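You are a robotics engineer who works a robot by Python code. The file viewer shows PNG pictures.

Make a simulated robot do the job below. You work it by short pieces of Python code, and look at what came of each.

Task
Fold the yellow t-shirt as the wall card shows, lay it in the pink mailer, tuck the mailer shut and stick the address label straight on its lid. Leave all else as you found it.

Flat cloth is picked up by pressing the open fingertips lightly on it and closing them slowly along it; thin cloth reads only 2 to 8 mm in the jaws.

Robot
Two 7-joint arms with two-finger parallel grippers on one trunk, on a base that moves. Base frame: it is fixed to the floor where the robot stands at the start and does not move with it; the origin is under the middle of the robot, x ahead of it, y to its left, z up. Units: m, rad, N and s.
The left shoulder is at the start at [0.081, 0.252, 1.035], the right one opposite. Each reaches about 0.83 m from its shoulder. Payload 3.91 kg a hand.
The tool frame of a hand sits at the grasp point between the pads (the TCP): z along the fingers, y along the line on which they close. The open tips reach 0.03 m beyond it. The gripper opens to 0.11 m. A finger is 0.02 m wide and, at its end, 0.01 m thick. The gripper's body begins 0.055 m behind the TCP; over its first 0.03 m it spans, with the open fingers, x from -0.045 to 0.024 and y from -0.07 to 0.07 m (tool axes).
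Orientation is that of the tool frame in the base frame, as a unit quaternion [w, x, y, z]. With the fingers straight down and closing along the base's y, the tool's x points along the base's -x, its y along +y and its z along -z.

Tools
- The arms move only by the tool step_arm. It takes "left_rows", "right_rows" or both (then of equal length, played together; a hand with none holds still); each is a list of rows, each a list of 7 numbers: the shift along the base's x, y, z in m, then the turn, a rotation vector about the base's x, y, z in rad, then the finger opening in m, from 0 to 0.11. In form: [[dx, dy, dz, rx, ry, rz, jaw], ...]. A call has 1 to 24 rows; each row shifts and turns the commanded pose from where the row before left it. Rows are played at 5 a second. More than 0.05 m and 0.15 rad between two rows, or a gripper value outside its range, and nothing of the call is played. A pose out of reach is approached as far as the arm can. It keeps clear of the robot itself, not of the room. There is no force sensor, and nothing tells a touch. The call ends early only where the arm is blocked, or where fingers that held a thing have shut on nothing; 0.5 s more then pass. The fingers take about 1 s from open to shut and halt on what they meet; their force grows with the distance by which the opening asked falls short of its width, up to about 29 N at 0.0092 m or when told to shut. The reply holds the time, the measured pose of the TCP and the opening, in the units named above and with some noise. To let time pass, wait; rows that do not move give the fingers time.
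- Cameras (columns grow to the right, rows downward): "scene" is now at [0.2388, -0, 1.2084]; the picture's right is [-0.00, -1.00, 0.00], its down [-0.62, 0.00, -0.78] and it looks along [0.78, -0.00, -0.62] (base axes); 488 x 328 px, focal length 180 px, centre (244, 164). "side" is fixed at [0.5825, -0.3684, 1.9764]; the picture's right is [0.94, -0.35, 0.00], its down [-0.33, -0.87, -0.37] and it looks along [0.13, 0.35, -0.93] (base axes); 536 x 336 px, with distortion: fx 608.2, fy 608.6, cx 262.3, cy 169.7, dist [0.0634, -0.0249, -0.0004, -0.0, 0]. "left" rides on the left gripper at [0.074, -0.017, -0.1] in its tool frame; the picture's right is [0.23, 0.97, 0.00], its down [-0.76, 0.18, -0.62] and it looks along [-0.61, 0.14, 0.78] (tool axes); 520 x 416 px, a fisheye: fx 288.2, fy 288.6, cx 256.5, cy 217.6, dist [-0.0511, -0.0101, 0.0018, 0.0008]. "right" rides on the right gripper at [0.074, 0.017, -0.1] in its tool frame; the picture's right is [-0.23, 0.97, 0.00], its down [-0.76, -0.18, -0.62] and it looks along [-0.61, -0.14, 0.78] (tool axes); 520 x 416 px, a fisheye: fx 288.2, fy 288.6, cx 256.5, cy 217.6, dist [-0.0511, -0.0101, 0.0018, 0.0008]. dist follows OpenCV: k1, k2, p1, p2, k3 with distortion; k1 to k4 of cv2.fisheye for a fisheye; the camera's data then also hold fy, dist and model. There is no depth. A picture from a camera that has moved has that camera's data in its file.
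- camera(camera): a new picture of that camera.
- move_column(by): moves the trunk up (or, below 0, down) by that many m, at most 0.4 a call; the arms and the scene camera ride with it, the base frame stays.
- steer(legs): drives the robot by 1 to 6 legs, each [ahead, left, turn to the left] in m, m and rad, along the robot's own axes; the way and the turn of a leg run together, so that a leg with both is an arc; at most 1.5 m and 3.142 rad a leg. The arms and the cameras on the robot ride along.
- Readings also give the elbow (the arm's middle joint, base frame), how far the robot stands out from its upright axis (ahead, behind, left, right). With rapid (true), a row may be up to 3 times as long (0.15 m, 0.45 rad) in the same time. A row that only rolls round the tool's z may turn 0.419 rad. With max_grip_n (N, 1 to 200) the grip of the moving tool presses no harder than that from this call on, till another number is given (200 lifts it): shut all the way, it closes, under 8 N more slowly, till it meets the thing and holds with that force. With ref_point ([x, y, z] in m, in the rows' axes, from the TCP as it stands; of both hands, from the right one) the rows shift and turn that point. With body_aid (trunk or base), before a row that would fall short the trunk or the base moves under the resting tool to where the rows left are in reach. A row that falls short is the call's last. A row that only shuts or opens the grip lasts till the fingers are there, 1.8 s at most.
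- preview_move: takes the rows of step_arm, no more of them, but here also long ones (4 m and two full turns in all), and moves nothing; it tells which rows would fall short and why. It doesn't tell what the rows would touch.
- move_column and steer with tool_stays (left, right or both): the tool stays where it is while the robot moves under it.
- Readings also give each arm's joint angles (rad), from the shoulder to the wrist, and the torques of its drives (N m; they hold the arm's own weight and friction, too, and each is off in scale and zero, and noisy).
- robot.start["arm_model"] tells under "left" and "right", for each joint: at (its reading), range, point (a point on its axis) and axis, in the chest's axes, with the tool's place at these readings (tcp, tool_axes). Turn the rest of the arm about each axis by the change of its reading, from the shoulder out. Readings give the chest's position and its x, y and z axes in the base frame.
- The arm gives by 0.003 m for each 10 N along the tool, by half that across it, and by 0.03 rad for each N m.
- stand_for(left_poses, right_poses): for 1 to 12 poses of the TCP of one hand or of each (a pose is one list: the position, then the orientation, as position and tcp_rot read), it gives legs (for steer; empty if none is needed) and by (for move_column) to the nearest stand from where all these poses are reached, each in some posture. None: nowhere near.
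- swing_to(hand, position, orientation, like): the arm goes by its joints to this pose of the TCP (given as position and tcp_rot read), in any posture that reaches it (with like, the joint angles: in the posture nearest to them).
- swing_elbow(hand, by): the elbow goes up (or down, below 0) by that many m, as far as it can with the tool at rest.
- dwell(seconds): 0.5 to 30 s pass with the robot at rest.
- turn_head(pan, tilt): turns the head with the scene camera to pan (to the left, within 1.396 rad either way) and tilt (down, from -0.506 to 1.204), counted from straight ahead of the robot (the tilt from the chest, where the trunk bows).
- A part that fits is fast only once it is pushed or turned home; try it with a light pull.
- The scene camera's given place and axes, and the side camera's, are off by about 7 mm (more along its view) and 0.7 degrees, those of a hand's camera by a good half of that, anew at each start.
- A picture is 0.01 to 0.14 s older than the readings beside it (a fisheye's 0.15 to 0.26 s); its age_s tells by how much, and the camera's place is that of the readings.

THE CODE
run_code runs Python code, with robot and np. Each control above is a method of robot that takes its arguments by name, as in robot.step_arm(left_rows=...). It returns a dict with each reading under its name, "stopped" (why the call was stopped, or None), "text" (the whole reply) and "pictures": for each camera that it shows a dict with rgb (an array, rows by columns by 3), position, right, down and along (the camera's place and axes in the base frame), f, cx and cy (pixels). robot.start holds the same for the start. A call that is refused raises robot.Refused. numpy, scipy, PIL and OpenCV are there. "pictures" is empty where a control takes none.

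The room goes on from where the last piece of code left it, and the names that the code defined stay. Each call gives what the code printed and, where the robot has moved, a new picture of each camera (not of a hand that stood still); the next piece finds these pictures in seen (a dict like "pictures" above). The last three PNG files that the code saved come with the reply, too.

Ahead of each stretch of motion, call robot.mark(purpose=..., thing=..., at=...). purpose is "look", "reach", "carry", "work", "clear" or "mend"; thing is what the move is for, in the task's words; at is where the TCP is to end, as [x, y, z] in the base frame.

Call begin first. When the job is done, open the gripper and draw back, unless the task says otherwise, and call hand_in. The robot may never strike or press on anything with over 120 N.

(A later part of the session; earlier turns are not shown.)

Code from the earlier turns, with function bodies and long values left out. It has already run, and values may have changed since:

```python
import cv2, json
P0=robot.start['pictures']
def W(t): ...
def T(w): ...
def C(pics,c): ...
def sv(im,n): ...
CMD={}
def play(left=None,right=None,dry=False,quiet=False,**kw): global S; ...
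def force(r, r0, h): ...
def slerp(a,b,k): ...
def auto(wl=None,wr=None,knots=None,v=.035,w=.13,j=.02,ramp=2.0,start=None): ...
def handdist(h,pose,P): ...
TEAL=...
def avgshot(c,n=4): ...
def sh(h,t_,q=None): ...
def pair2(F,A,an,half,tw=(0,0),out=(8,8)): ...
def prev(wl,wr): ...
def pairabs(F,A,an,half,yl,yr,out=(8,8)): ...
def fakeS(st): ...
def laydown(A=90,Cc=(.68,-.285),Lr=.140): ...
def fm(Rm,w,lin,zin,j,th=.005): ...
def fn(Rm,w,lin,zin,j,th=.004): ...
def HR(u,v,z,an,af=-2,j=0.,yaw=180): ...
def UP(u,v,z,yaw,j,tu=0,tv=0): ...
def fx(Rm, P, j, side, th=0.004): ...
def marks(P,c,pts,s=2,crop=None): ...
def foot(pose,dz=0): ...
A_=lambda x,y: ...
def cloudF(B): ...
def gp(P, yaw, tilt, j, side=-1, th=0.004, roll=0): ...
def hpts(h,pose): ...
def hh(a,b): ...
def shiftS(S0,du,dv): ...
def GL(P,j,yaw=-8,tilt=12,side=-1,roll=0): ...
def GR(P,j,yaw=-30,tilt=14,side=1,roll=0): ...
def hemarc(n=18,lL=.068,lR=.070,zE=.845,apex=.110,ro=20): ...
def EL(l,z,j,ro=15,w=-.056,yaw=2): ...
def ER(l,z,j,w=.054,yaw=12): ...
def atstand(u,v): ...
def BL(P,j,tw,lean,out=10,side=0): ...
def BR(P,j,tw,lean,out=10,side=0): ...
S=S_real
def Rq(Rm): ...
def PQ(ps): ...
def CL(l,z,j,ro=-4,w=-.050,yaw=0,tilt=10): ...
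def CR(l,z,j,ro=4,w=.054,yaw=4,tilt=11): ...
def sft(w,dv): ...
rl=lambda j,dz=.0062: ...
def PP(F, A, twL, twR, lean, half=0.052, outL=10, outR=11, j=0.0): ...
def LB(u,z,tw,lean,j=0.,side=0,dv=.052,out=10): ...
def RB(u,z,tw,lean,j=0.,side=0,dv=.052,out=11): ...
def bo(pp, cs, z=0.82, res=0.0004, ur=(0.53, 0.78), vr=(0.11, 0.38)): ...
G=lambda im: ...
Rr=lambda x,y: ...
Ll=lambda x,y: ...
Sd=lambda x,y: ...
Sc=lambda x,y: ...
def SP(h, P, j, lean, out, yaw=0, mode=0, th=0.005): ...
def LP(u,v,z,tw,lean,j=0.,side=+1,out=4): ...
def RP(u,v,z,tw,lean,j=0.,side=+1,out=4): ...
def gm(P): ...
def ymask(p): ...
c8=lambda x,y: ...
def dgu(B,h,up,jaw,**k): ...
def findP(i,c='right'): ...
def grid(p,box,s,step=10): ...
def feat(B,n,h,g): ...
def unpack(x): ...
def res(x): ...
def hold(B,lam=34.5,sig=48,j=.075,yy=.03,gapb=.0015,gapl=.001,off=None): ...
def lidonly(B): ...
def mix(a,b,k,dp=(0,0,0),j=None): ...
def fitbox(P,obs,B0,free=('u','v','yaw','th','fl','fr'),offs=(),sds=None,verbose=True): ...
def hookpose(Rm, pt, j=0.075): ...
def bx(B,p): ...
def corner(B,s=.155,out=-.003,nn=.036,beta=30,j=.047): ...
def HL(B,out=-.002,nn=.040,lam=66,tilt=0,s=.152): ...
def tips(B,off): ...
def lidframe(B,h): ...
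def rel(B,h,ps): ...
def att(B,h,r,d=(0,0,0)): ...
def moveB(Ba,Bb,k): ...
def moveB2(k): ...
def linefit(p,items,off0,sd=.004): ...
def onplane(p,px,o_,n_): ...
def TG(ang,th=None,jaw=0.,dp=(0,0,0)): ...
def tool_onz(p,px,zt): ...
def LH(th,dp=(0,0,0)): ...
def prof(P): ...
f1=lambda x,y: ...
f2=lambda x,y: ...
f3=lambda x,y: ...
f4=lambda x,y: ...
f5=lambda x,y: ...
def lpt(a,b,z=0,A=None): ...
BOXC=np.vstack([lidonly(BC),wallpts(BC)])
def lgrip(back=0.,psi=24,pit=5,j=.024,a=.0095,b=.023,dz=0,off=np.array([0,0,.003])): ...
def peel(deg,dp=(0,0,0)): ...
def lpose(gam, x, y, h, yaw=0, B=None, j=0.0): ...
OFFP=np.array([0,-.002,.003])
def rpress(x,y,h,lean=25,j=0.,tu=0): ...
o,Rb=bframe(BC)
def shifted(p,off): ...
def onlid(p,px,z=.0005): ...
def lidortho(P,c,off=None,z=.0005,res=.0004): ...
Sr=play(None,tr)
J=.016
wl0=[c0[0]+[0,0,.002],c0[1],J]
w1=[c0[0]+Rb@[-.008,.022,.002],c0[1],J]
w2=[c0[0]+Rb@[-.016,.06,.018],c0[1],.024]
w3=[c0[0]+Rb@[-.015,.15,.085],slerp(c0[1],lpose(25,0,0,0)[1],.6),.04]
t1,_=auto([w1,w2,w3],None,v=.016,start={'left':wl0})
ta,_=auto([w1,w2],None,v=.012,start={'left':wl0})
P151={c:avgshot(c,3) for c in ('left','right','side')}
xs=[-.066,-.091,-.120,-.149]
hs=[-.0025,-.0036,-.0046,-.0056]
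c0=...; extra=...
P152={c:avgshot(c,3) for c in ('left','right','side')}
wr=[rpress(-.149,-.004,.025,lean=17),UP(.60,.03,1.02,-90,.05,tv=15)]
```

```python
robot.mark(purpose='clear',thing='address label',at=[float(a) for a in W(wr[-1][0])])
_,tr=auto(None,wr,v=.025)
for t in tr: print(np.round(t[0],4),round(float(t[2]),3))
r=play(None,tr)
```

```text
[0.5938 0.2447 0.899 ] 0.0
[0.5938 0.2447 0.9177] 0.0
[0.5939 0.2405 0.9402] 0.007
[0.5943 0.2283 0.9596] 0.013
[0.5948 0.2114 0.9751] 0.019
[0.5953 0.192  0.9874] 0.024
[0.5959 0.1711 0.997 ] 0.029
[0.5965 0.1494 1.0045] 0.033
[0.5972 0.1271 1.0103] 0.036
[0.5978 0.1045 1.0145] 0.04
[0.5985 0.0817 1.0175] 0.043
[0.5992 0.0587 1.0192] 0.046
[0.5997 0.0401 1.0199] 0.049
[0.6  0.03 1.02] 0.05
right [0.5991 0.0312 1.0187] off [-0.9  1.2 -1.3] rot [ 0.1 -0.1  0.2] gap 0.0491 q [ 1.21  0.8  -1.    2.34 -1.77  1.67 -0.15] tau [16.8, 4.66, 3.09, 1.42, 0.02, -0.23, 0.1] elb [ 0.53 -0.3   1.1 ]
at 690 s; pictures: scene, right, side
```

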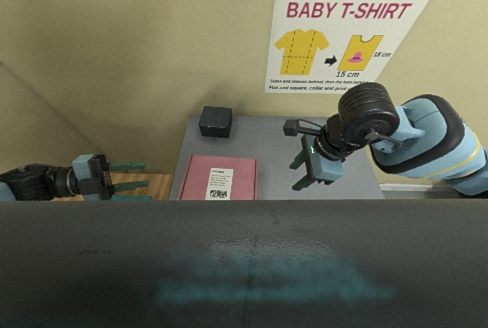

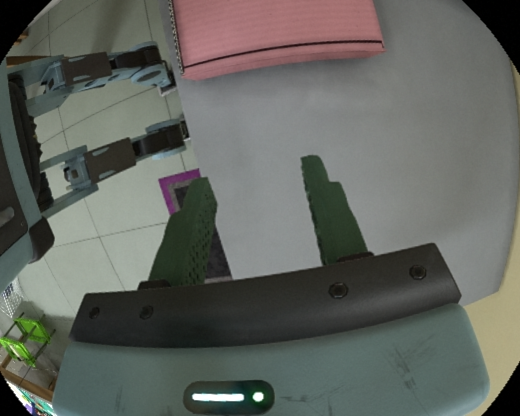

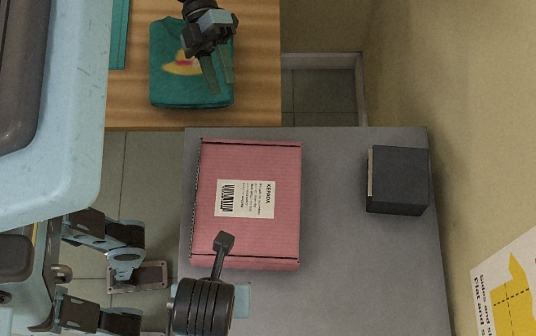

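```python
r=robot.dwell(seconds=3)
P153={c:avgshot(c,5) for c in ('side','scene','right','left')}
from PIL import Image
a=lidortho(P153,'side')
Image.fromarray(a).save('fin_lid.png')
b=np.hstack([cv2.resize(G(C(P0,'side')['rgb']),None,fx=1.6,fy=1.6,interpolation=cv2.INTER_CUBIC),cv2.resize(G(P153['side']['rgb']),None,fx=1.6,fy=1.6,interpolation=cv2.INTER_CUBIC)])
Image.fromarray(b).save('fin_cmp.png')
c_=np.hstack([cv2.resize(G(P153['left']['rgb']),None,fx=1.6,fy=1.6,interpolation=cv2.INTER_CUBIC),cv2.resize(G(P153['right']['rgb']),None,fx=1.6,fy=1.6,interpolation=cv2.INTER_CUBIC)])
Image.fromarray(c_).save('fin_hands.png')
```

```text
at 693 s; pictures: scene, side, fin_lid.png, fin_cmp.png, fin_hands.png
```

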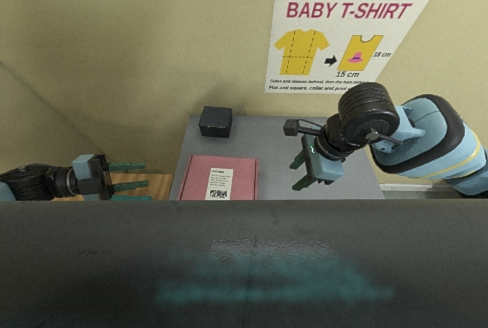

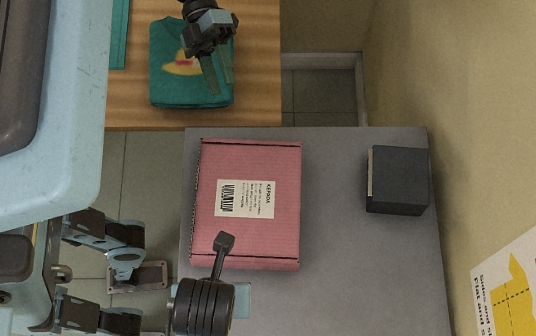

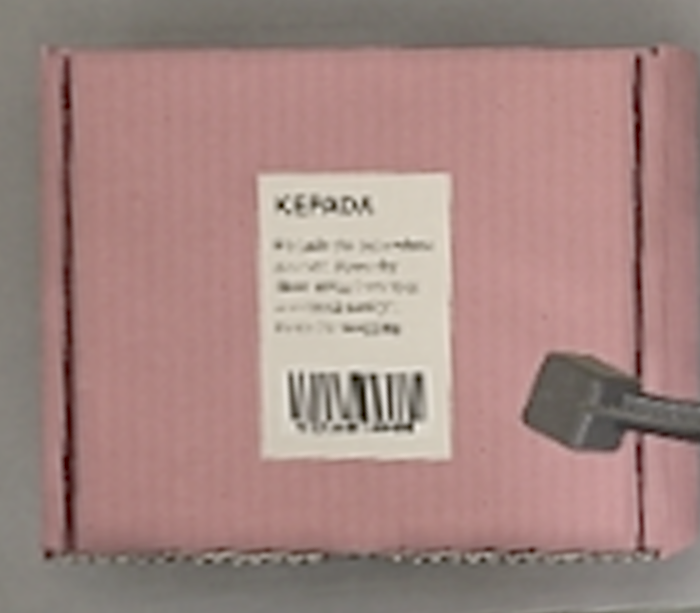

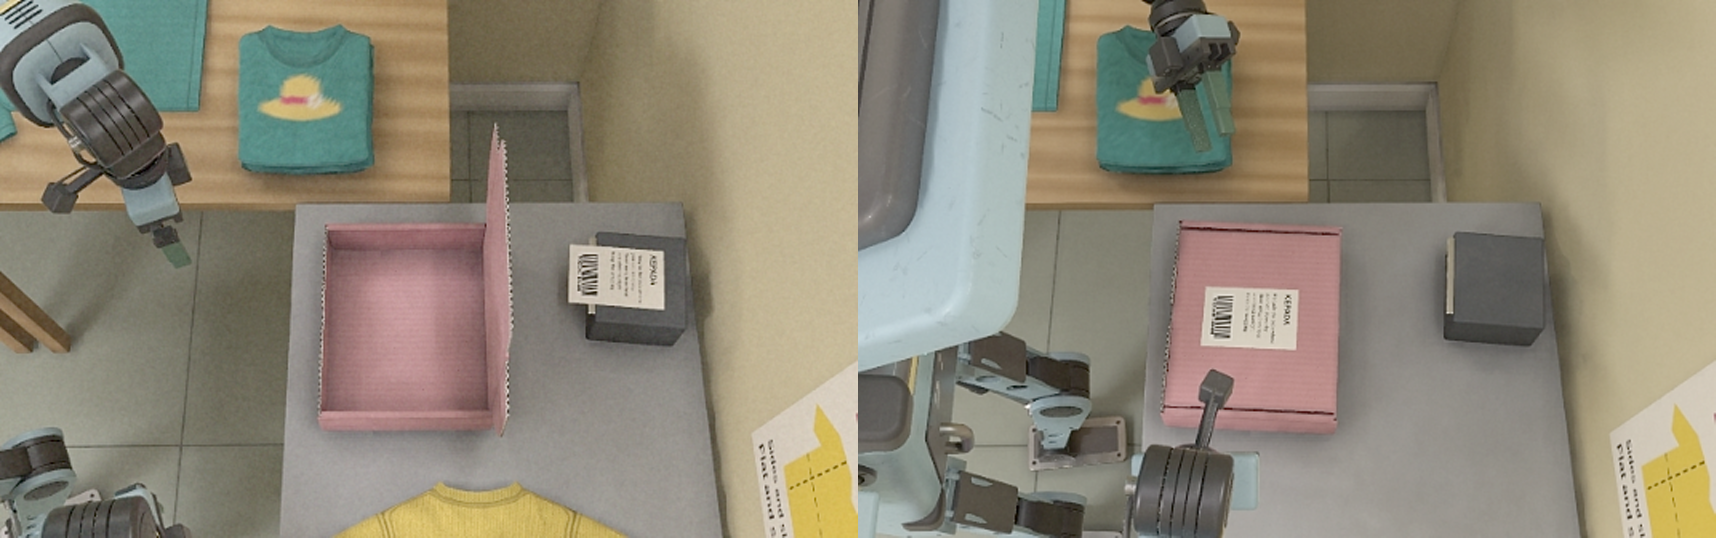

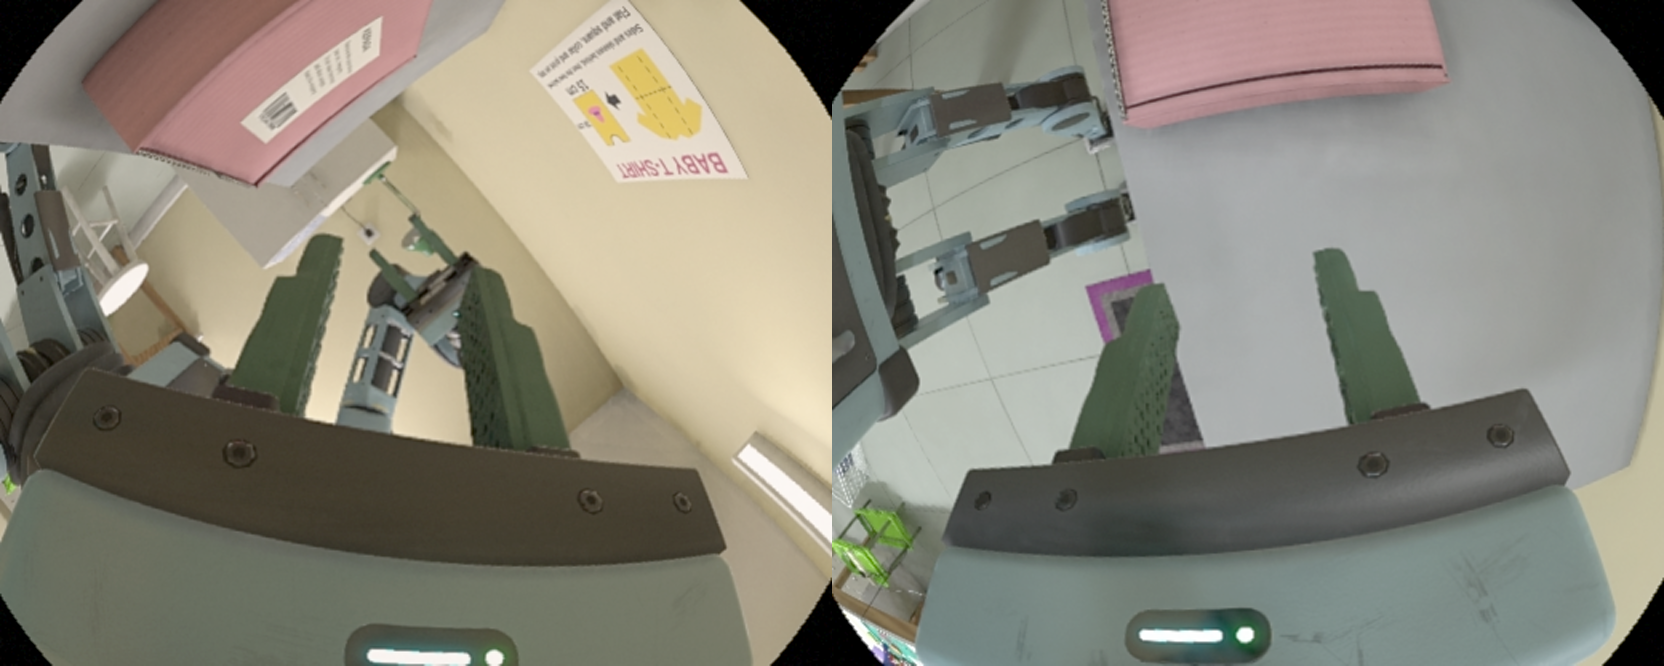

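Request:
hand_in()

```text
Handed in.
```

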